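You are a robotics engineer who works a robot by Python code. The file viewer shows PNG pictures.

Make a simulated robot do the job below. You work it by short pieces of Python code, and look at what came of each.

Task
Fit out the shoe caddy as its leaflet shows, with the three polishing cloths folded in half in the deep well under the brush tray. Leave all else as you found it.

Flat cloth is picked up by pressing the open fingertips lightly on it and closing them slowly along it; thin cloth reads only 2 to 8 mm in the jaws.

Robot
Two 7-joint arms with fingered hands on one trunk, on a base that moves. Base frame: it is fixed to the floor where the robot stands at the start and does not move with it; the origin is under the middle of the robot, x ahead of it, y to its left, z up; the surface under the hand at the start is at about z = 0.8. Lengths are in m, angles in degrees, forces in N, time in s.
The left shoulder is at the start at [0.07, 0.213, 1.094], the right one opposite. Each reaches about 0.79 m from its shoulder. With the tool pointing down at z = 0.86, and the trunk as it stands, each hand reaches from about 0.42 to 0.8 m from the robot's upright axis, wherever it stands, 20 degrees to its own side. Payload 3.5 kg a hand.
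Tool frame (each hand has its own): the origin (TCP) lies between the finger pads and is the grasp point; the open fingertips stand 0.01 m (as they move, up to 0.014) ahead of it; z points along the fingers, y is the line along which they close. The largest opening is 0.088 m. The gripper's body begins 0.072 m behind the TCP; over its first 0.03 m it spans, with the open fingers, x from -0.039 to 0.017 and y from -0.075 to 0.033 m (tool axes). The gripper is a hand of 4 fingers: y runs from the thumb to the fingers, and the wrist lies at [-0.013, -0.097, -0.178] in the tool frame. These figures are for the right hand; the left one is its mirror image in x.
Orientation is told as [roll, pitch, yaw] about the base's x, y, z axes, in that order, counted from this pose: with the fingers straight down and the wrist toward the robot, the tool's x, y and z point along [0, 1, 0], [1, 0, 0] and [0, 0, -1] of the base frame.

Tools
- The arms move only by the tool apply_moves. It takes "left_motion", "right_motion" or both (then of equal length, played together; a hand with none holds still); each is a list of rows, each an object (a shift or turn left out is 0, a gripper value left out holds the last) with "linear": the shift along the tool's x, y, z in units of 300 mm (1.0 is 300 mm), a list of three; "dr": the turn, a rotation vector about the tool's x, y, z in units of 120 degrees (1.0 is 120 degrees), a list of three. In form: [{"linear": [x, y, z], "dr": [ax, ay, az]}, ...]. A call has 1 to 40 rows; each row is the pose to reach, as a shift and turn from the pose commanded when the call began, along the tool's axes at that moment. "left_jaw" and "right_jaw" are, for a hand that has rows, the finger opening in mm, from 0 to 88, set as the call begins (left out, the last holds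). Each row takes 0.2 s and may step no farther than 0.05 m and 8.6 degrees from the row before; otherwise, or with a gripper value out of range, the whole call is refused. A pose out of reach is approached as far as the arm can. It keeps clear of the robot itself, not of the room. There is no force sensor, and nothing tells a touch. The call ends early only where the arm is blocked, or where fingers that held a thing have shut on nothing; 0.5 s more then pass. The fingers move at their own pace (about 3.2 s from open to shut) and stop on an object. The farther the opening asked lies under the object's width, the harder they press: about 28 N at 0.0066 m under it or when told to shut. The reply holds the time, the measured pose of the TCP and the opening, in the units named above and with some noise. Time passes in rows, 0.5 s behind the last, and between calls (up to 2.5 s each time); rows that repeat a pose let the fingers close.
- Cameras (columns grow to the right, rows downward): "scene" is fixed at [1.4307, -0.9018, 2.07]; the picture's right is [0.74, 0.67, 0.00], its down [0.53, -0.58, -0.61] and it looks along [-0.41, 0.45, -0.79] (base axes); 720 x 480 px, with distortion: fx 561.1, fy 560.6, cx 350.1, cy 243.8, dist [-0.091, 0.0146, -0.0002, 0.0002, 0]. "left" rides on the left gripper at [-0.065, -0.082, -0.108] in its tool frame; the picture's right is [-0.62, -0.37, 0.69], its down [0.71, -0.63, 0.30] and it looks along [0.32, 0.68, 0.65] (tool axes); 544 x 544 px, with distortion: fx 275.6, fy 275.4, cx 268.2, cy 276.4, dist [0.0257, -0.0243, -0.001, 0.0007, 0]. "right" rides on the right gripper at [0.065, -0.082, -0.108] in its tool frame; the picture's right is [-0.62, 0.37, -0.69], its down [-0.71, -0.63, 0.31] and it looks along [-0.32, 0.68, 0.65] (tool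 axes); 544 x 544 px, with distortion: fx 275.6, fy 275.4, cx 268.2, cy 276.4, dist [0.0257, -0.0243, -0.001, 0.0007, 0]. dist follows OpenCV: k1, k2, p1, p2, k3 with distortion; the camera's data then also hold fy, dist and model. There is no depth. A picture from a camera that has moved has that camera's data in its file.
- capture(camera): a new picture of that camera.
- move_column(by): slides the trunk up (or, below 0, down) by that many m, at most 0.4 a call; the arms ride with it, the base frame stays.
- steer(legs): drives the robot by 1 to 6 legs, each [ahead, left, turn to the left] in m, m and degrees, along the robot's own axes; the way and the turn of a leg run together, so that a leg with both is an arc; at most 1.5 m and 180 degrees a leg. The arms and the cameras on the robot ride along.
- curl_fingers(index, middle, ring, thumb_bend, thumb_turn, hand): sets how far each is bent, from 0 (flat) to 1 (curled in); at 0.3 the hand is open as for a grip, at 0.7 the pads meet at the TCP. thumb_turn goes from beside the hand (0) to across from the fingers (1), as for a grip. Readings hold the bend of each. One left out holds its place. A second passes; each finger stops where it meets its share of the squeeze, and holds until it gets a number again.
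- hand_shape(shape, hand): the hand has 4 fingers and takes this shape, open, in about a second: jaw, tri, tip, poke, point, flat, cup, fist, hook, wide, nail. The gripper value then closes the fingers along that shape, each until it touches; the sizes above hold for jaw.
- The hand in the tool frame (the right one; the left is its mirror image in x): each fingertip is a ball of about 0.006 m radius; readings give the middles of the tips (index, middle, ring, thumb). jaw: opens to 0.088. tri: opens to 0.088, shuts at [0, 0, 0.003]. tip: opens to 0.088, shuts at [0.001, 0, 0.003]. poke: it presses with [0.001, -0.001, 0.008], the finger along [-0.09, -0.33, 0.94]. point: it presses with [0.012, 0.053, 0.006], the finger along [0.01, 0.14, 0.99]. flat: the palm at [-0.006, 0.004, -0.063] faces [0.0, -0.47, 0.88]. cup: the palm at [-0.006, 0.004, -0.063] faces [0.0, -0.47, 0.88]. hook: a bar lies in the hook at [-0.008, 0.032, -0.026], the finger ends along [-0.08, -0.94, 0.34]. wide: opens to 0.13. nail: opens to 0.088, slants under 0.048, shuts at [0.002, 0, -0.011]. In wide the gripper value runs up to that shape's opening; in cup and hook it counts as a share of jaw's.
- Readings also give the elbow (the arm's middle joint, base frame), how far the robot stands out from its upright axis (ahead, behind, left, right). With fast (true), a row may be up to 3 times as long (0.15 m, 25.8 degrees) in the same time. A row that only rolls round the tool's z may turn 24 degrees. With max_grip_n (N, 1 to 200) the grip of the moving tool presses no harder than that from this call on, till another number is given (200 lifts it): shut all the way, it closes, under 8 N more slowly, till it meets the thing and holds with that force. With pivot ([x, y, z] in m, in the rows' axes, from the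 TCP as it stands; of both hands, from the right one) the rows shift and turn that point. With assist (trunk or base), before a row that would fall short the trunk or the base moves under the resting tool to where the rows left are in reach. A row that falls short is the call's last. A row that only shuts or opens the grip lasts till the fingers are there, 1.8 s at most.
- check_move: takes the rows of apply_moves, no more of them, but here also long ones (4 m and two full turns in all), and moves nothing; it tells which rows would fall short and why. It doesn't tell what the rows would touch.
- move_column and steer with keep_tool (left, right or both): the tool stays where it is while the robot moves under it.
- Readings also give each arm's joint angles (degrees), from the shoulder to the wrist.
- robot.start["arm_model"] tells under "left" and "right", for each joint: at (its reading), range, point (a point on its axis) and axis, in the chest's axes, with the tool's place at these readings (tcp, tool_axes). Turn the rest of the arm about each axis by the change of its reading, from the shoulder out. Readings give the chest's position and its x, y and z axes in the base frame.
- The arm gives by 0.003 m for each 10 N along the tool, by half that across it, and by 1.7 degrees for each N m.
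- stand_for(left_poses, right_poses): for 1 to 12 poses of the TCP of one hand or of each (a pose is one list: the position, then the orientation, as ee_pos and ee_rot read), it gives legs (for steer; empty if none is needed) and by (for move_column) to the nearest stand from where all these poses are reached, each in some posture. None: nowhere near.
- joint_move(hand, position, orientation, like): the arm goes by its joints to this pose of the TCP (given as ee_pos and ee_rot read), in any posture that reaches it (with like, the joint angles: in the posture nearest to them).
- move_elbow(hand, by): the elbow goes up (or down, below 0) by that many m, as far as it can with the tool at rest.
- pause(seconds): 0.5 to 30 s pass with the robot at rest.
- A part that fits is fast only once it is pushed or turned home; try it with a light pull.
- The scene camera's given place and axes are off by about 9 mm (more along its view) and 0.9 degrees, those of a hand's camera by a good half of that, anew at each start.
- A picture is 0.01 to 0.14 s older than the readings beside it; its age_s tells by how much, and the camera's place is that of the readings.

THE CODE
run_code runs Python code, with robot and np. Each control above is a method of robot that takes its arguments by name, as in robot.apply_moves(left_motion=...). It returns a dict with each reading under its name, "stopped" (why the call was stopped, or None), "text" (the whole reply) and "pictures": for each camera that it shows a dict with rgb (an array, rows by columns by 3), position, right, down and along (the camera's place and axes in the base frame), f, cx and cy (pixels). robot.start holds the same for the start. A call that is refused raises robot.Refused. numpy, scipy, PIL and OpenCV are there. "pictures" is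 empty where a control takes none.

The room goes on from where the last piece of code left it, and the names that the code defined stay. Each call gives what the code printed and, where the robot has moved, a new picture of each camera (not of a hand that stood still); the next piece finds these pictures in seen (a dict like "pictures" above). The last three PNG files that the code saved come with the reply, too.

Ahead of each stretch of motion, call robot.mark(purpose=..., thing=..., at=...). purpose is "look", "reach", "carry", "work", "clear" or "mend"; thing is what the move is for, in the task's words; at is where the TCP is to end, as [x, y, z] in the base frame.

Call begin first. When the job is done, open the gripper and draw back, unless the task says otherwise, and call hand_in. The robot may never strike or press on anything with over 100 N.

Request:
begin()

```text
The code runs in /workdir/runs/start0.
clock: 0.0
left_ee_pos: [0.519, 0.2271, 1.0612]
left_ee_rot: [-0.2, 0.2, 0.0]
left_grip_width: 0.0876
left_shape: jaw
left_bend: [0.3, 0.3, 0.3, 0.3, 0.97]
left_fingertips: [[-0.0051, 0.0489, 0.0022], [0.0093, 0.0504, 0.0018], [0.023, 0.0503, -0.0001], [0.0003, -0.0503, 0.0016]]
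left_joint angles: [150.6, 40.3, 49.1, 107.4, 60.9, -10.0, -26.7]
left_elbow: [0.204, 0.3871, 1.2929]
right_ee_pos: [0.4901, -0.2212, 1.0607]
right_ee_rot: [-0.5, 0.3, 0.1]
right_grip_width: 0.0876
right_shape: jaw
right_bend: [0.3, 0.3, 0.3, 0.3, 0.97]
right_fingertips: [[0.0053, 0.0493, 0.0022], [-0.0091, 0.0499, 0.0032], [-0.0228, 0.0494, -0.0003], [-0.0006, -0.0502, 0.0007]]
right_joint angles: [150.8, 43.6, 55.0, 114.2, 67.1, -8.3, -23.3]
right_elbow: [0.1971, -0.399, 1.287]
trunk travel left (down, up): [-0.657, 0.183]
robot x, y, heading: [0.0033, 0.0012, -0.1]
stands out: [0.58, 0.26, 0.46, 0.47]
chest position: [0.0029, -0.0001, 1.0941]
chest axes: [[1.0, 0.0, -0.0027], [0.0, 1.0, 0.0], [0.0027, 0.0, 1.0]]
at 0 s; pictures: scene, right, left
```

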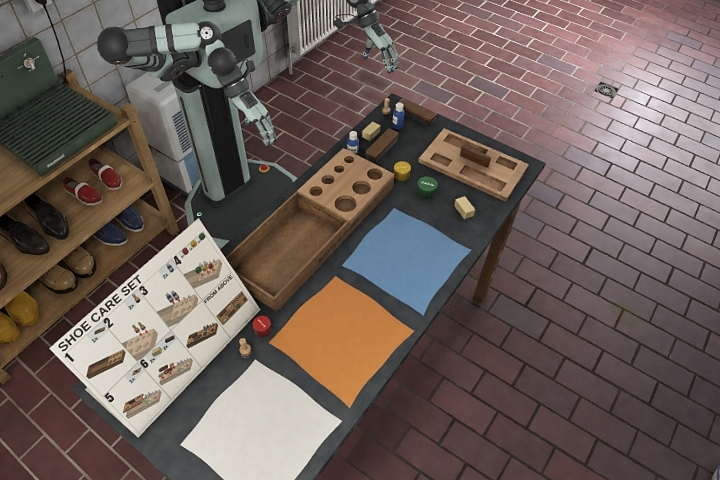

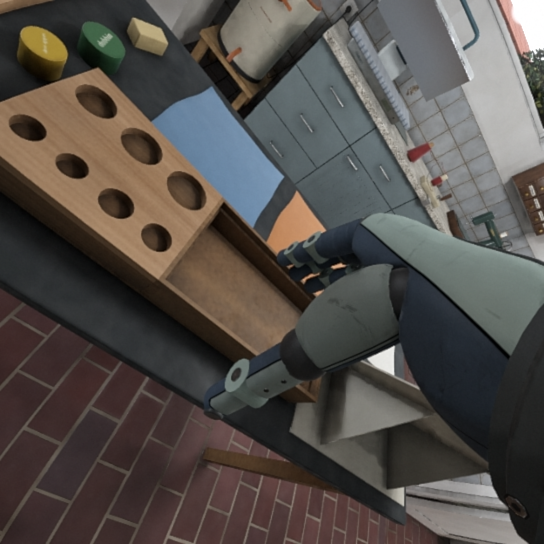

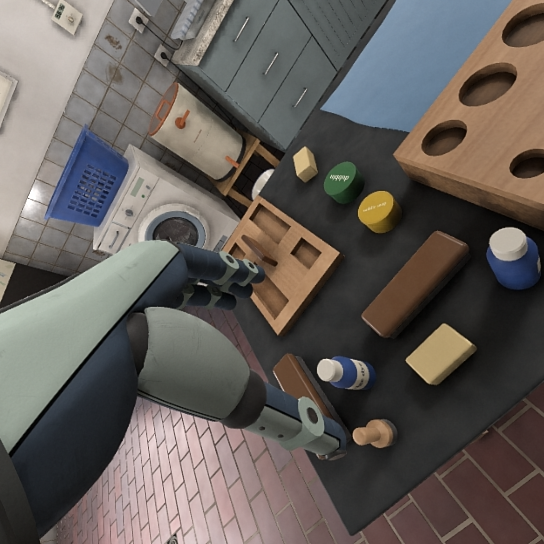

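```python
from PIL import Image
import cv2, os
print(robot.start.keys())
P=robot.start['pictures']
for k,v in P.items():
    print(k,{a:(b if a!='rgb' else b.shape) for a,b in v.items()})
def crop(img,box,s,name):
    im=Image.fromarray(img).crop(box); im=im.resize((im.width*s,im.height*s),Image.LANCZOS); im.save(name)
crop(P['scene']['rgb'],(40,210,280,445),5,'leaf.png')
crop(P['scene']['rgb'],(290,80,550,250),5,'items.png')
print(robot.start['arm_model'])
```

```text
dict_keys(['stopped', 'text', 'clock', 'left_ee_pos', 'left_ee_rot', 'left_grip_width', 'left_shape', 'left_bend', 'left_fingertips', 'left_joint angles', 'left_elbow', 'right_ee_pos', 'right_ee_rot', 'right_grip_width', 'right_shape', 'right_bend', 'right_fingertips', 'right_joint angles', 'right_elbow', 'trunk travel left (down, up)', 'robot x, y, heading', 'stands out', 'chest position', 'chest axes', 'pictures', 'arm_model'])
scene {'position': array([ 1.4307, -0.9018,  2.07  ]), 'right': array([0.7392, 0.6735, 0.    ]), 'down': array([ 0.5311, -0.5829, -0.6149]), 'along': array([-0.4142,  0.4545, -0.7886]), 'f': 561.1, 'cx': 350.1, 'cy': 243.8, 'fy': 560.6, 'dist': array([-0.091 ,  0.0146, -0.0002,  0.0002,  0.    ]), 'model': 'radial', 'age_s': 0.105, 'rgb': (480, 720, 3)}
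right {'position': array([ 0.4079, -0.1547,  1.1675]), 'right': array([ 0.3733, -0.6126,  0.6967]), 'down': array([-0.6293, -0.7189, -0.295 ]), 'along': array([ 0.6816, -0.3284, -0.6539]), 'f': 275.6, 'cx': 268.2, 'cy': 276.4, 'fy': 275.4, 'dist': array([ 0.0257, -0.0243, -0.001 ,  0.0007,  0.    ]), 'model': 'radial', 'age_s': 0.079, 'rgb': (544, 544, 3)}
left {'position': array([0.4372, 0.1619, 1.1712]), 'right': array([-0.37  , -0.6233, -0.6889]), 'down': array([-0.6317,  0.7125, -0.3054]), 'along': array([ 0.6812,  0.3222, -0.6574]), 'f': 275.6, 'cx': 268.2, 'cy': 276.4, 'fy': 275.4, 'dist': array([ 0.0257, -0.0243, -0.001 ,  0.0007,  0.    ]), 'model': 'radial', 'age_s': 0.086, 'rgb': (544, 544, 3)}
{'left': {'at': [150.64, 40.3, 49.08, 107.41, 60.9, -9.95, -26.69], 'range': [[-66.0, 170.0], [-23.0, 147.0], [-147.0, 147.0], [2.0, 144.0], [-84.0, 84.0], [-115.0, 115.0], [-172.0, 172.0]], 'point': [[0.067, 0.1454, 0.0003], [0.067, 0.2129, 0.0003], [0.0999, 0.2702, 0.0593], [0.2002, 0.3871, 0.1999], [0.3642, 0.2352, 0.1977], [0.416, 0.2406, 0.1476], [0.4492, 0.2405, 0.1037]], 'axis': [[0.0, -1.0, 0.0], [-0.8729, 0.0, 0.4879], [-0.3721, -0.6468, -0.6657], [0.4529, 0.4996, -0.7385], [0.5975, 0.4447, 0.6673], [0.358, -0.8925, 0.2743], [-0.6035, 0.003, 0.7974]], 'slides': [False, False, False, False, False, False, False], 'tcp': [0.5133, 0.2274, -0.03], 'tool_axes': [[0.0002, 1.0, -0.0036], [1.0, -0.0002, 0.0021], [0.0021, -0.0036, -1.0]]}, 'right': {'at': [150.77, 43.62, 55.03, 114.24, 67.1, -8.25, -23.33], 'range': [[-66.0, 170.0], [-23.0, 147.0], [-147.0, 147.0], [2.0, 144.0], [-84.0, 84.0], [-115.0, 115.0], [-172.0, 172.0]], 'point': [[0.067, -0.1454, 0.0003], [0.067, -0.2129, 0.0003], [0.0982, -0.2739, 0.0564], [0.1933, -0.3993, 0.1933], [0.3365, -0.2278, 0.1985], [0.3872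, -0.2322, 0.1472], [0.4203, -0.2325, 0.1033]], 'axis': [[0.0, -1.0, 0.0], [0.874, 0.0, -0.486], [0.3518, -0.6898, 0.6328], [-0.524, 0.415, 0.7438], [-0.6393, 0.3854, -0.6654], [-0.3145, -0.9207, -0.231], [0.6027, -0.0057, -0.798]], 'slides': [False, False, False, False, False, False, False], 'tcp': [0.4843, -0.221, -0.0307], 'tool_axes': [[-0.0017, 1.0, -0.0084], [1.0, 0.0017, 0.0011], [0.0011, -0.0084, -1.0]]}}
at 0 s; pictures: leaf.png, items.png
```

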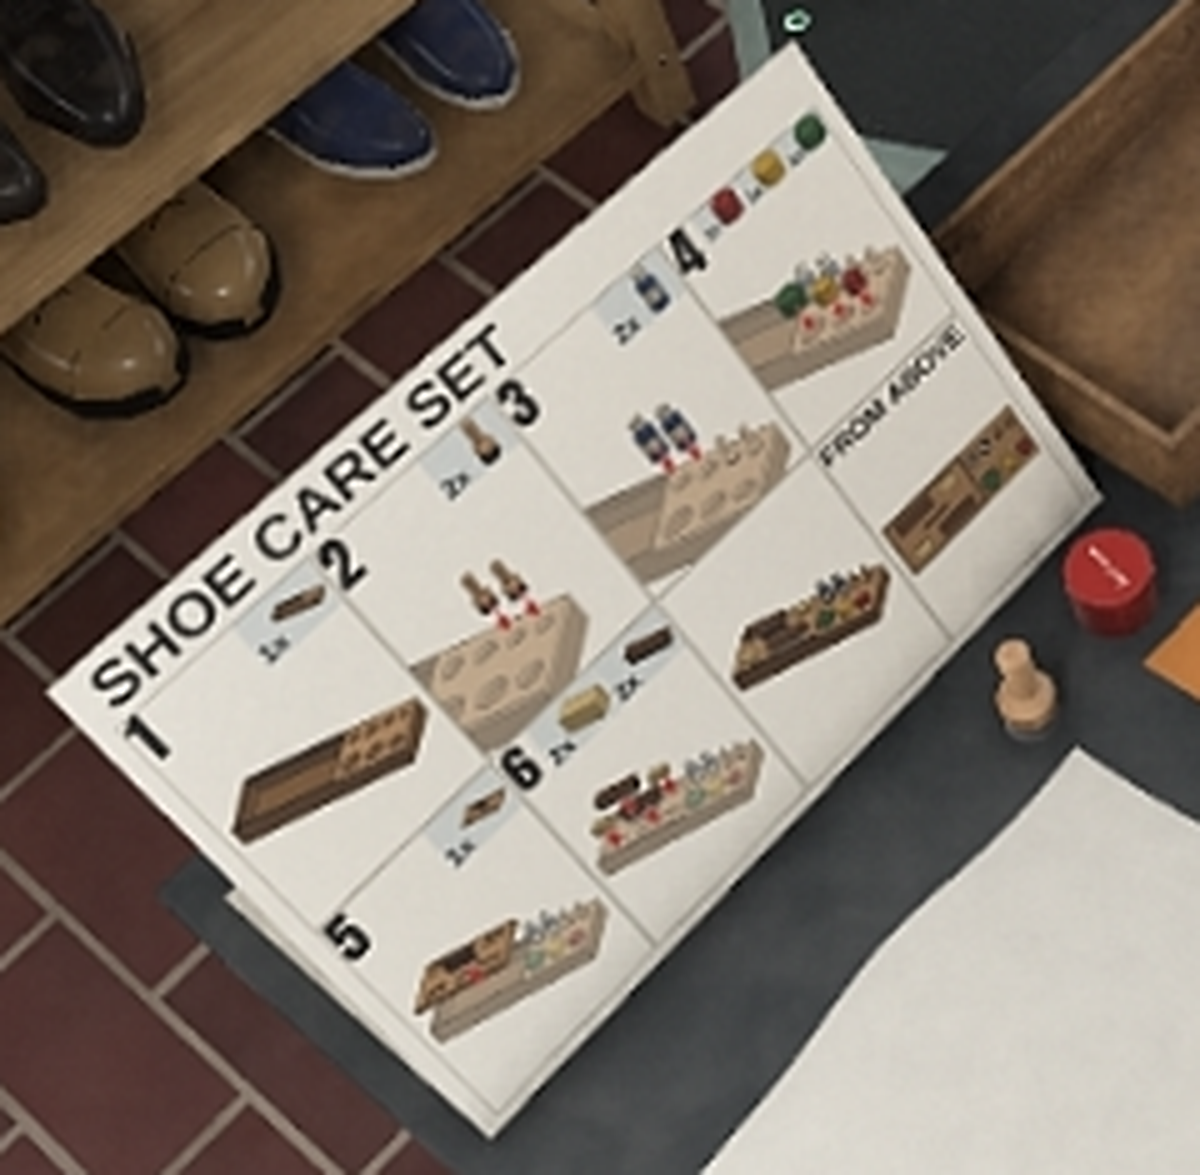

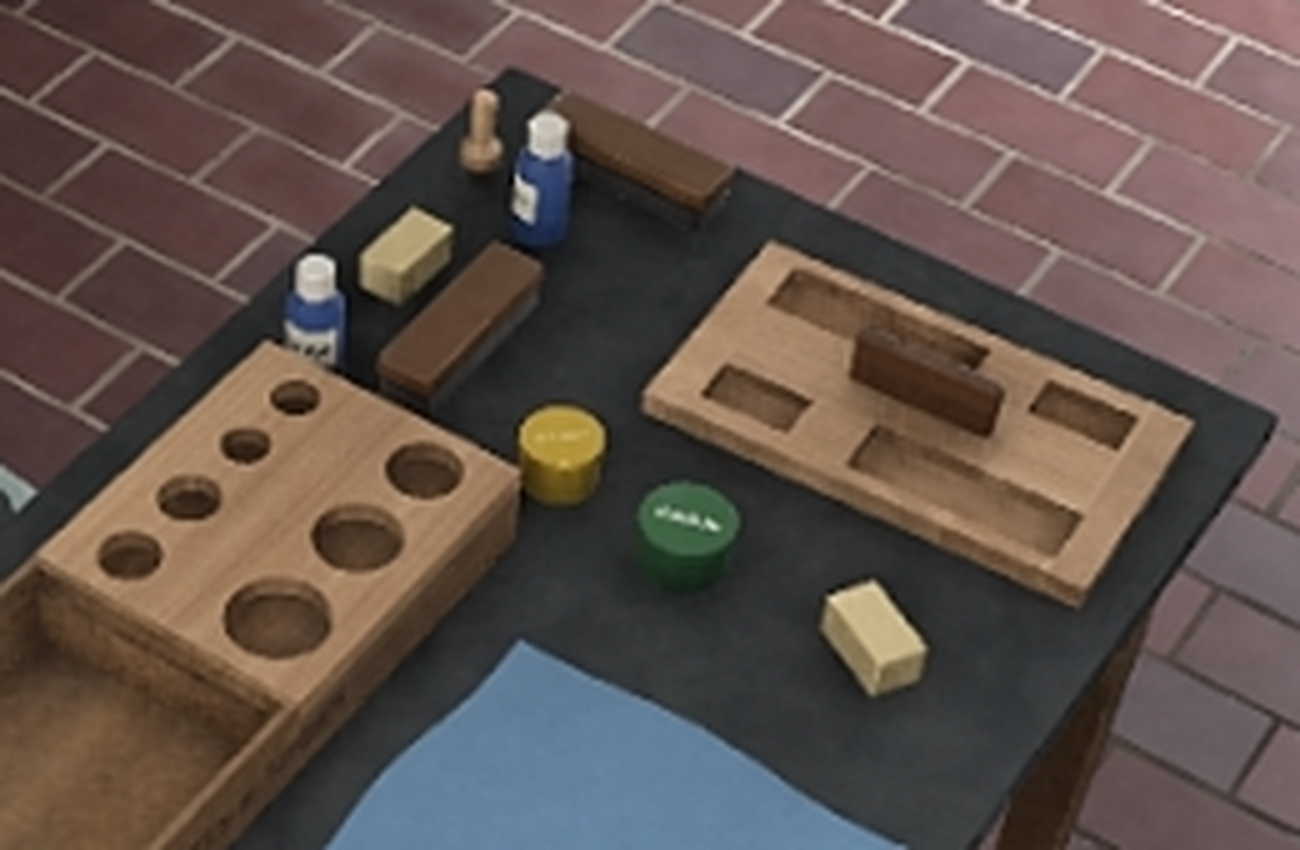

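```python
def cap(cam,n=1):
    ims=[]
    for i in range(n):
        r=robot.capture(camera=cam); p=r['pictures'][cam]; ims.append(p['rgb'].astype(np.float32))
    p=dict(p); p['rgb']=np.clip(np.mean(ims,0)+.5,0,255).astype(np.uint8); p['clock']=r.get('clock')
    return p
S0=cap('scene',8); L0=cap('left',4); R0=cap('right',4)
print(S0['clock'],R0['clock'])
src=np.float32([[40+47/5,210+690/5],[40+795/5,210+42/5],[40+1102/5,210+497/5],[40+493/5,210+1138/5]])-0.5
W,H=1800,1200
M=cv2.getPerspectiveTransform(src,np.float32([[0,0],[W,0],[W,H],[0,H]]))
w=cv2.warpPerspective(S0['rgb'],M,(W,H),flags=cv2.INTER_LANCZOS4)
Image.fromarray(w).save('leaf.png')
Image.fromarray(L0['rgb']).resize((1360,1360),Image.LANCZOS).save('l.png')
Image.fromarray(R0['rgb']).resize((1360,1360),Image.LANCZOS).save('r.png')
```

```text
None None
at 0 s; pictures: leaf.png, l.png, r.png
```

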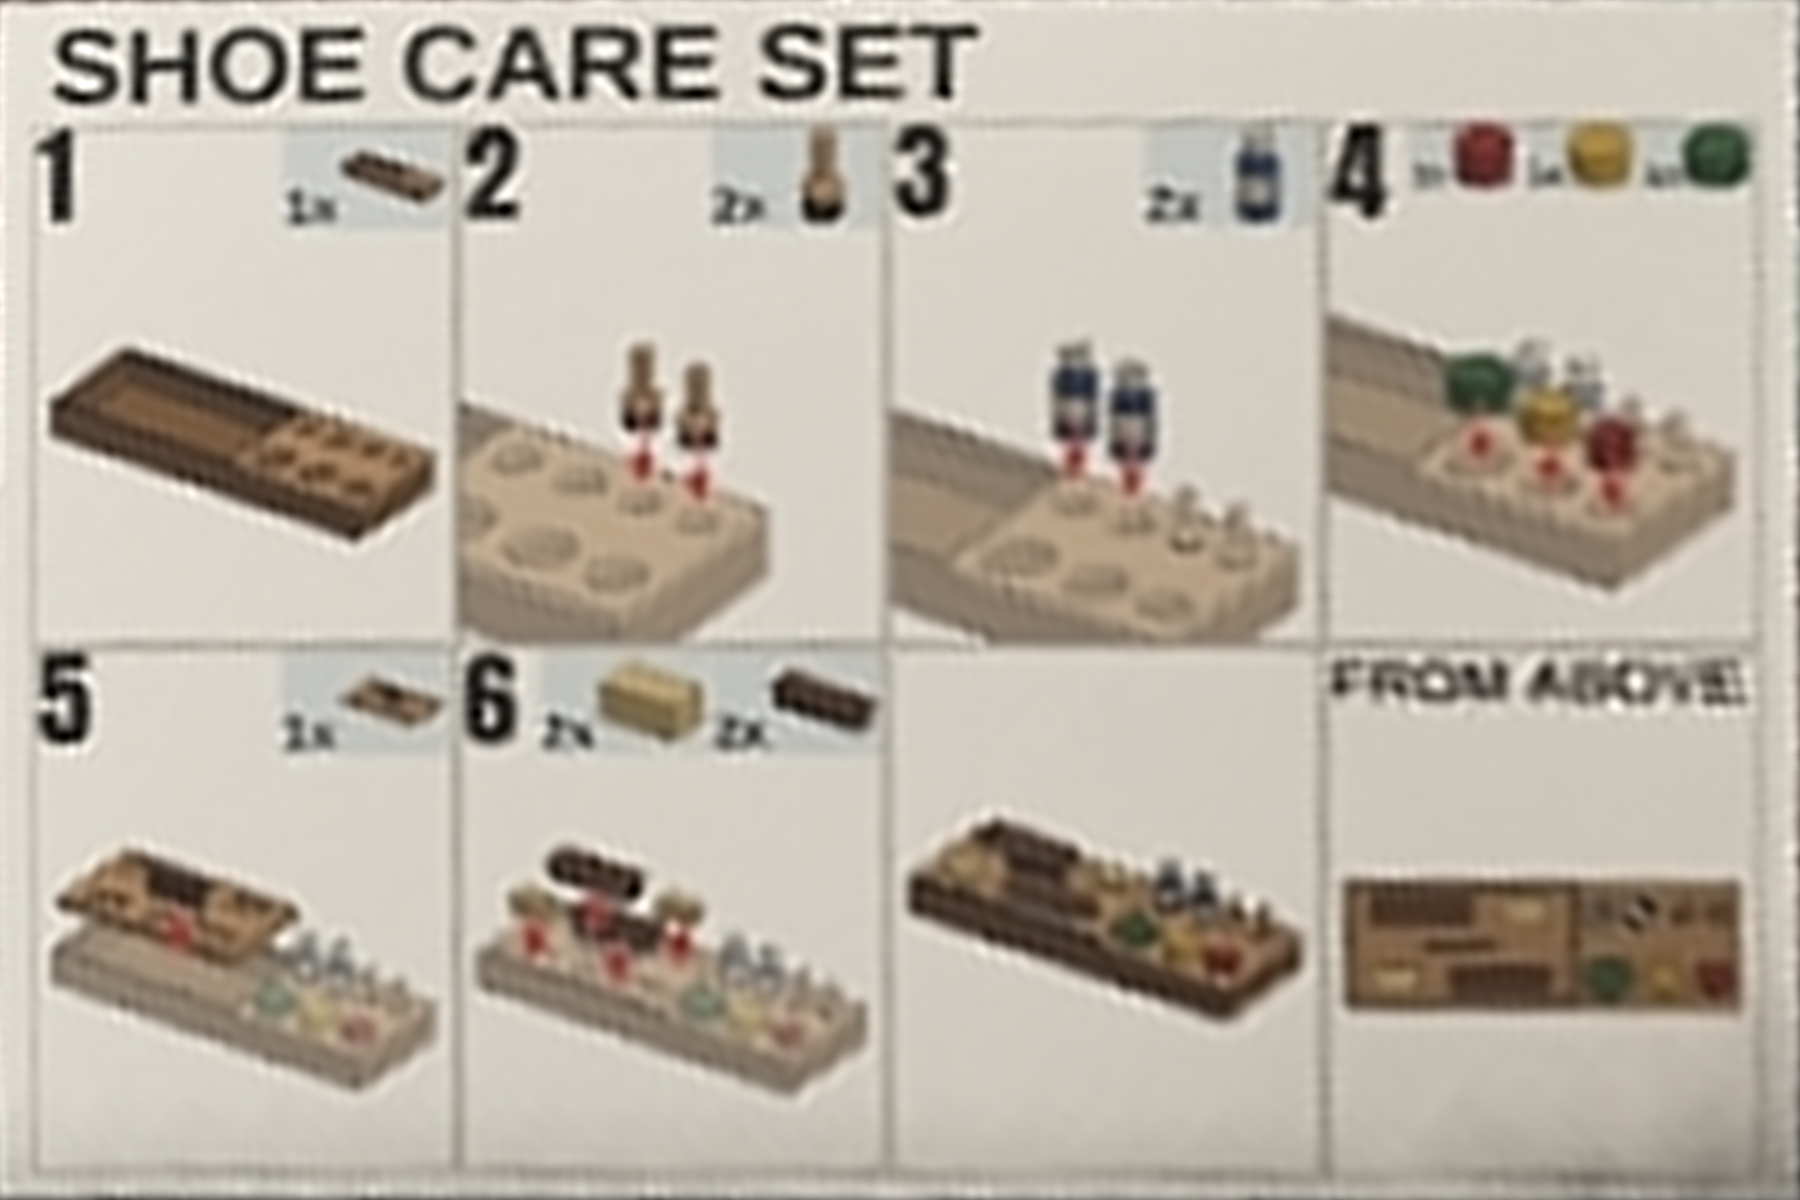

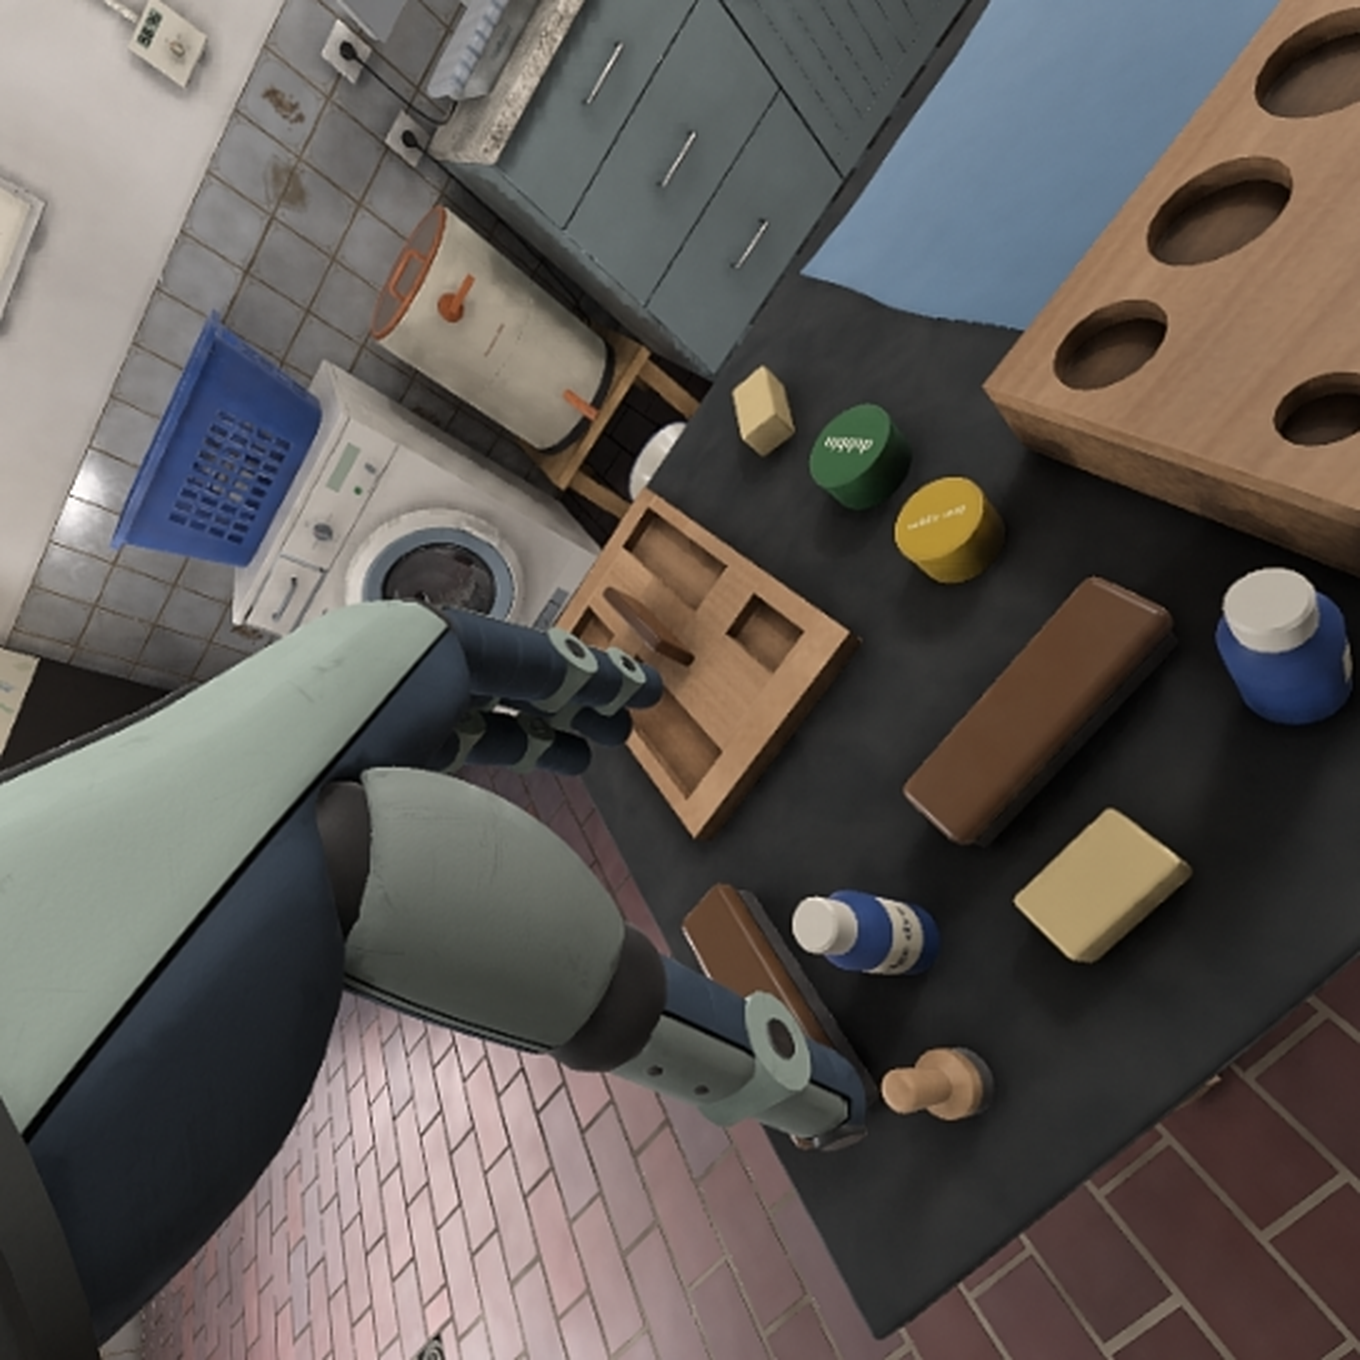

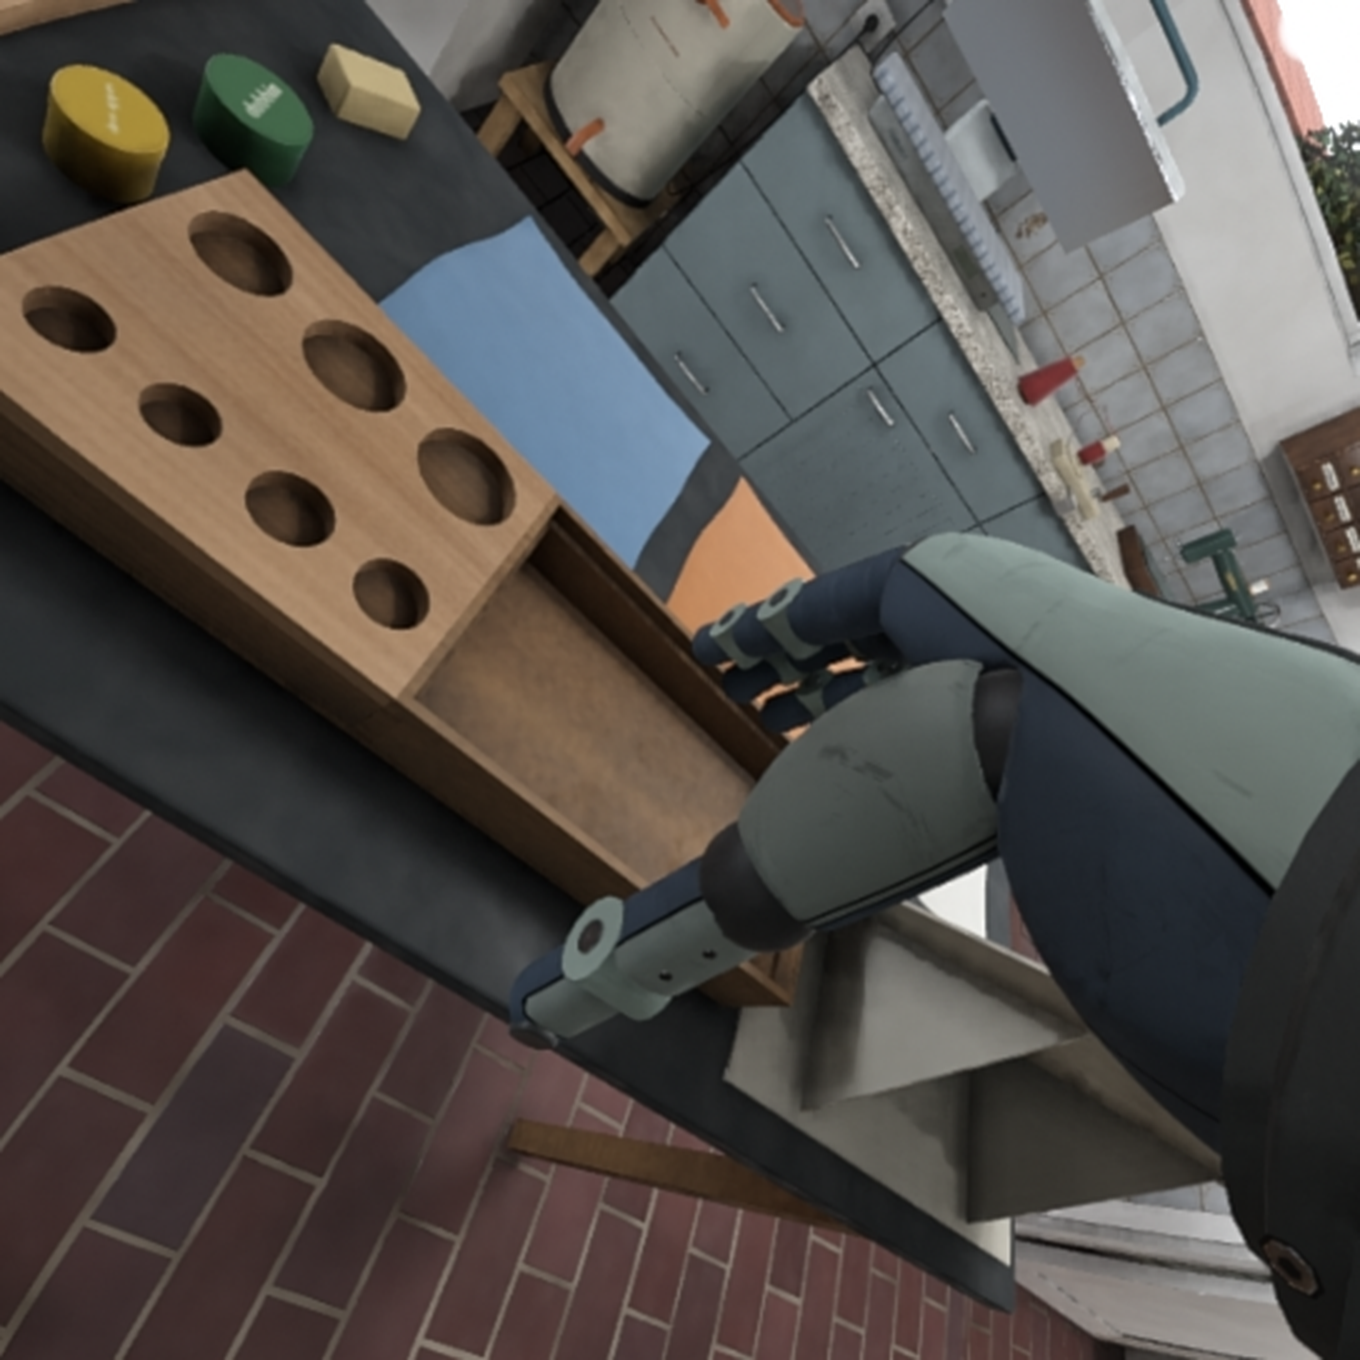

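```python
from scipy.spatial.transform import Rotation as Rot
from scipy.optimize import least_squares
from PIL import ImageDraw
np.set_printoptions(precision=4,suppress=True,linewidth=160)
def Kd(p): return np.array([[p['f'],0,p['cx']],[0,p['fy'],p['cy']],[0,0,1.]]),np.array(p['dist'],float)
def Rc(p):
    M=np.array([p['right'],p['down'],p['along']],float).T
    U,_,Vt=np.linalg.svd(M); return U@Vt
def ray(p,uv):
    K,d=Kd(p); n=cv2.undistortPointsIter(np.array(uv,float).reshape(-1,1,2),K,d,None,None,(3,50,1e-9)).reshape(-1,2)
    v=np.c_[n,np.ones(len(n))]@Rc(p).T
    return v/np.linalg.norm(v,axis=1,keepdims=True)
def bp(p,uv,z):
    v=ray(p,uv); o=np.array(p['position']); t=(z-o[2])/v[:,2]
    return np.squeeze(o+v*t[:,None])
def proj(p,X):
    X=np.array(X,float).reshape(-1,3); c=(X-np.array(p['position']))@Rc(p)
    x=c[:,0]/c[:,2]; y=c[:,1]/c[:,2]; k1,k2,p1,p2,k3=p['dist']; r2=x*x+y*y
    f=1+k1*r2+k2*r2*r2+k3*r2**3
    u=x*f+2*p1*x*y+p2*(r2+2*x*x); v=y*f+p1*(r2+2*y*y)+2*p2*x*y
    out=np.c_[u*p['f']+p['cx'],v*p['fy']+p['cy']]
    out[(c[:,2]<=0.005)|(r2>2.6)]=-1e4
    return np.squeeze(out)
def tri(*obs):
    A=np.zeros((3,3)); b=np.zeros(3); L=[]
    for p,uv in obs:
        v=ray(p,uv)[0]; o=np.array(p['position']); M=np.eye(3)-np.outer(v,v); A+=M; b+=M@o; L.append((M,o))
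    X=np.linalg.solve(A,b)
    return X,[round(float(np.linalg.norm(M@(X-o))),4) for M,o in L]
def ortho(p,z,xr,yr,res,name=None,grid=0.05):
    # picture: up=+x, left=+y
    xs=np.arange(xr[1],xr[0],-res); ys=np.arange(yr[1],yr[0],-res)
    Y,X=np.meshgrid(ys,xs); uv=proj(p,np.c_[X.ravel(),Y.ravel(),np.full(X.size,z)]).astype(np.float32)
    im=cv2.remap(p['rgb'],uv[:,0].reshape(X.shape),uv[:,1].reshape(X.shape),cv2.INTER_CUBIC)
    I=Image.fromarray(im)
    if grid:
        d=ImageDraw.Draw(I,'RGBA')
        for x in np.arange(np.ceil(xr[0]/grid)*grid,xr[1],grid):
            r=(xr[1]-x)/res; d.line([(0,r),(I.width,r)],fill=(0,255,255,70)); d.text((2,r+1),'%.2f'%x,fill=(255,255,0,255))
        for y in np.arange(np.ceil(yr[0]/grid)*grid,yr[1],grid):
            c=(yr[1]-y)/res; d.line([(c,0),(c,I.height)],fill=(0,255,255,70)); d.text((c+2,2),'%.2f'%y,fill=(255,255,0,255))
    if name: I.save(name)
    return I
sI=lambda u,v:(290+u/5-.5,80+v/5-.5)
h=lambda u,v:(u/2.5-.5,v/2.5-.5)
pts={
'cornerFL':[(S0,sI(520,472)),(L0,h(984,386)),(R0,h(246,169))],
'holeRed':[(S0,sI(424,470)),(L0,h(1111,344)),(R0,h(241,254))],
'holeYel':[(S0,sI(358,538)),(L0,h(1220,211)),(R0,h(354,365))],
'holeGrn':[(S0,sI(277,618)),(R0,h(466,476))],
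'holeD1':[(S0,sI(295,398)),(R0,h(69,319))],
'holeD2':[(S0,sI(245,445)),(R0,h(180,414))],
'holeB1':[(S0,sI(189,497)),(R0,h(290,509))],
'holeB2':[(S0,sI(130,555)),(R0,h(391,594))],
'yel':[(S0,sI(562,436)),(L0,h(940,519)),(R0,h(110,110))],
'grn':[(S0,sI(689,519)),(L0,h(852,446)),(R0,h(258,100))],
'bot1':[(S0,sI(316,268)),(L0,h(1270,600))],
'bot2':[(S0,sI(548,124)),(L0,h(817,925))],
'daub':[(S0,sI(486,97)),(L0,h(898,1091))],
'tablecorner':[(S0,sI(510,67)),(L0,h(878,1339))],
'bluecorner':[(S0,(471.5,250)),(L0,h(801,273)),(R0,h(530,216))],
'bluecorner2':[(S0,(423,315.5)),(R0,h(711,441))],
'trayA':[(S0,sI(643,394)),(L0,h(851,632))],
'trayB':[(S0,sI(773,240)),(L0,h(696,836))],
'trayC':[(S0,sI(1081,588)),(L0,h(647,490))],
}
for k,o in pts.items(): print(k,*tri(*o))
ortho(S0,0.8,(0.25,1.05),(-1.05,0.6),0.001,'o.png')
```

```text
cornerFL [0.7248 0.0603 0.874 ] [0.0092, 0.0048, 0.0112]
holeRed [0.682  0.0218 0.8755] [0.0091, 0.0053, 0.0113]
holeYel [ 0.6886 -0.0438  0.8755] [0.0067, 0.0053, 0.009]
holeGrn [ 0.6961 -0.122   0.8813] [0.0037, 0.0037]
holeD1 [0.5884 0.0066 0.8876] [0.0089, 0.0089]
holeD2 [ 0.5928 -0.0408  0.8882] [0.0066, 0.0066]
holeB1 [ 0.5973 -0.0923  0.8884] [0.0047, 0.0047]
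holeB2 [ 0.6034 -0.1455  0.8872] [0.0025, 0.0025]
yel [0.7084 0.1213 0.8463] [0.0117, 0.0046, 0.0133]
grn [0.8066 0.1192 0.8436] [0.0122, 0.0034, 0.0112]
bot1 [0.5333 0.0952 0.9103] [0.0001, 0.0001]
bot2 [0.5523 0.2915 0.9136] [0.0066, 0.0066]
daub [0.4908 0.3043 0.8975] [0.0054, 0.0054]
tablecorner [0.4327 0.4041 0.836 ] [0.0065, 0.0065]
bluecorner [1.0385 0.028  0.81  ] [0.0095, 0.0024, 0.0074]
bluecorner2 [ 1.0674 -0.2248  0.8095] [0.0022, 0.0022]
trayA [0.7078 0.2067 0.8336] [0.0045, 0.0045]
trayB [0.6841 0.3735 0.837 ] [0.0092, 0.0092]
trayC [1.0048 0.255  0.8266] [0.0076, 0.0076]
at 0 s; pictures: o.png
```

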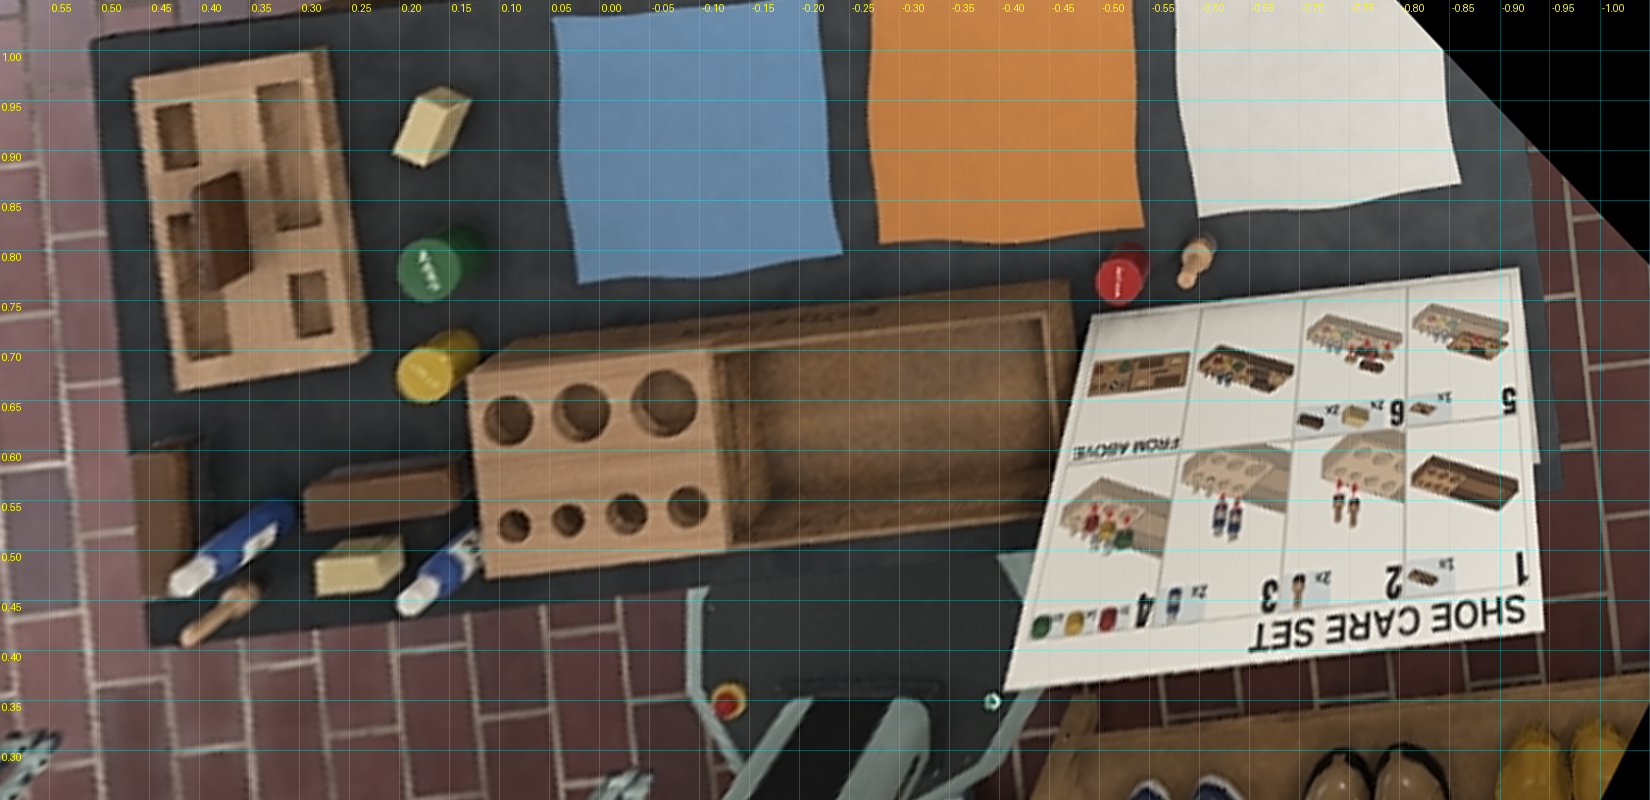

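```python
r=robot.capture(camera='left'); print(r.keys()); print(r['text'])
for i in range(4):
    p=robot.capture(camera='left')['pictures']['left']; print(p['position'],p['along'],p['right'])
print(robot.start['text'])
def zoom(p,box,s,name=None,pts=None,tick=10):
    im=Image.fromarray(p['rgb']).crop(box); im=im.resize((int(im.width*s),int(im.height*s)),Image.BICUBIC)
    d=ImageDraw.Draw(im,'RGBA')
    if pts is not None:
        for q in np.array(pts).reshape(-1,2):
            x,y=(q[0]+.5-box[0])*s,(q[1]+.5-box[1])*s
            d.ellipse([x-1.5,y-1.5,x+1.5,y+1.5],fill=(255,0,255,255))
    if name: im.save(name)
    return im
zoom(S0,(90,0,420,240),4,'a.png')
zoom(S0,(210,140,410,320),7,'b.png')
for n,uv in dict(rackleg=(172,228),rackleg2=(5,380),tableleg=(478,302)).items(): print(n,bp(S0,uv,0))
print(bp(R0,h(512,1140),0))
```

```text
dict_keys(['stopped', 'text', 'taken', 'pictures'])
taken
[0.4372 0.1619 1.1712] [ 0.6812  0.3222 -0.6574] [-0.37   -0.6233 -0.6889]
[0.4372 0.1619 1.1712] [ 0.6812  0.3222 -0.6574] [-0.37   -0.6233 -0.6889]
[0.4372 0.1619 1.1712] [ 0.6812  0.3222 -0.6574] [-0.37   -0.6233 -0.6889]
[0.4372 0.1619 1.1712] [ 0.6812  0.3222 -0.6574] [-0.37   -0.6233 -0.6889]
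clock: 0.0
left_ee_pos: [0.519, 0.2271, 1.0612]
left_ee_rot: [-0.2, 0.2, 0.0]
left_grip_width: 0.0876
left_shape: jaw
left_bend: [0.3, 0.3, 0.3, 0.3, 0.97]
left_fingertips: [[-0.0051, 0.0489, 0.0022], [0.0093, 0.0504, 0.0018], [0.023, 0.0503, -0.0001], [0.0003, -0.0503, 0.0016]]
left_joint angles: [150.6, 40.3, 49.1, 107.4, 60.9, -10.0, -26.7]
left_elbow: [0.204, 0.3871, 1.2929]
right_ee_pos: [0.4901, -0.2212, 1.0607]
right_ee_rot: [-0.5, 0.3, 0.1]
right_grip_width: 0.0876
right_shape: jaw
right_bend: [0.3, 0.3, 0.3, 0.3, 0.97]
right_fingertips: [[0.0053, 0.0493, 0.0022], [-0.0091, 0.0499, 0.0032], [-0.0228, 0.0494, -0.0003], [-0.0006, -0.0502, 0.0007]]
right_joint angles: [150.8, 43.6, 55.0, 114.2, 67.1, -8.3, -23.3]
right_elbow: [0.1971, -0.399, 1.287]
trunk travel left (down, up): [-0.657, 0.183]
robot x, y, heading: [0.0033, 0.0012, -0.1]
stands out: [0.58, 0.26, 0.46, 0.47]
chest position: [0.0029, -0.0001, 1.0941]
chest axes: [[1.0, 0.0, -0.0027], [0.0, 1.0, 0.0], [0.0027, 0.0, 1.0]]
rackleg [-0.3575 -0.2165  0.    ]
rackleg2 [-0.2209 -1.1754  0.    ]
tableleg [0.9713 0.4284 0.    ]
[ 0.626  -0.9119  0.    ]
at 0 s; pictures: a.png, b.png
```

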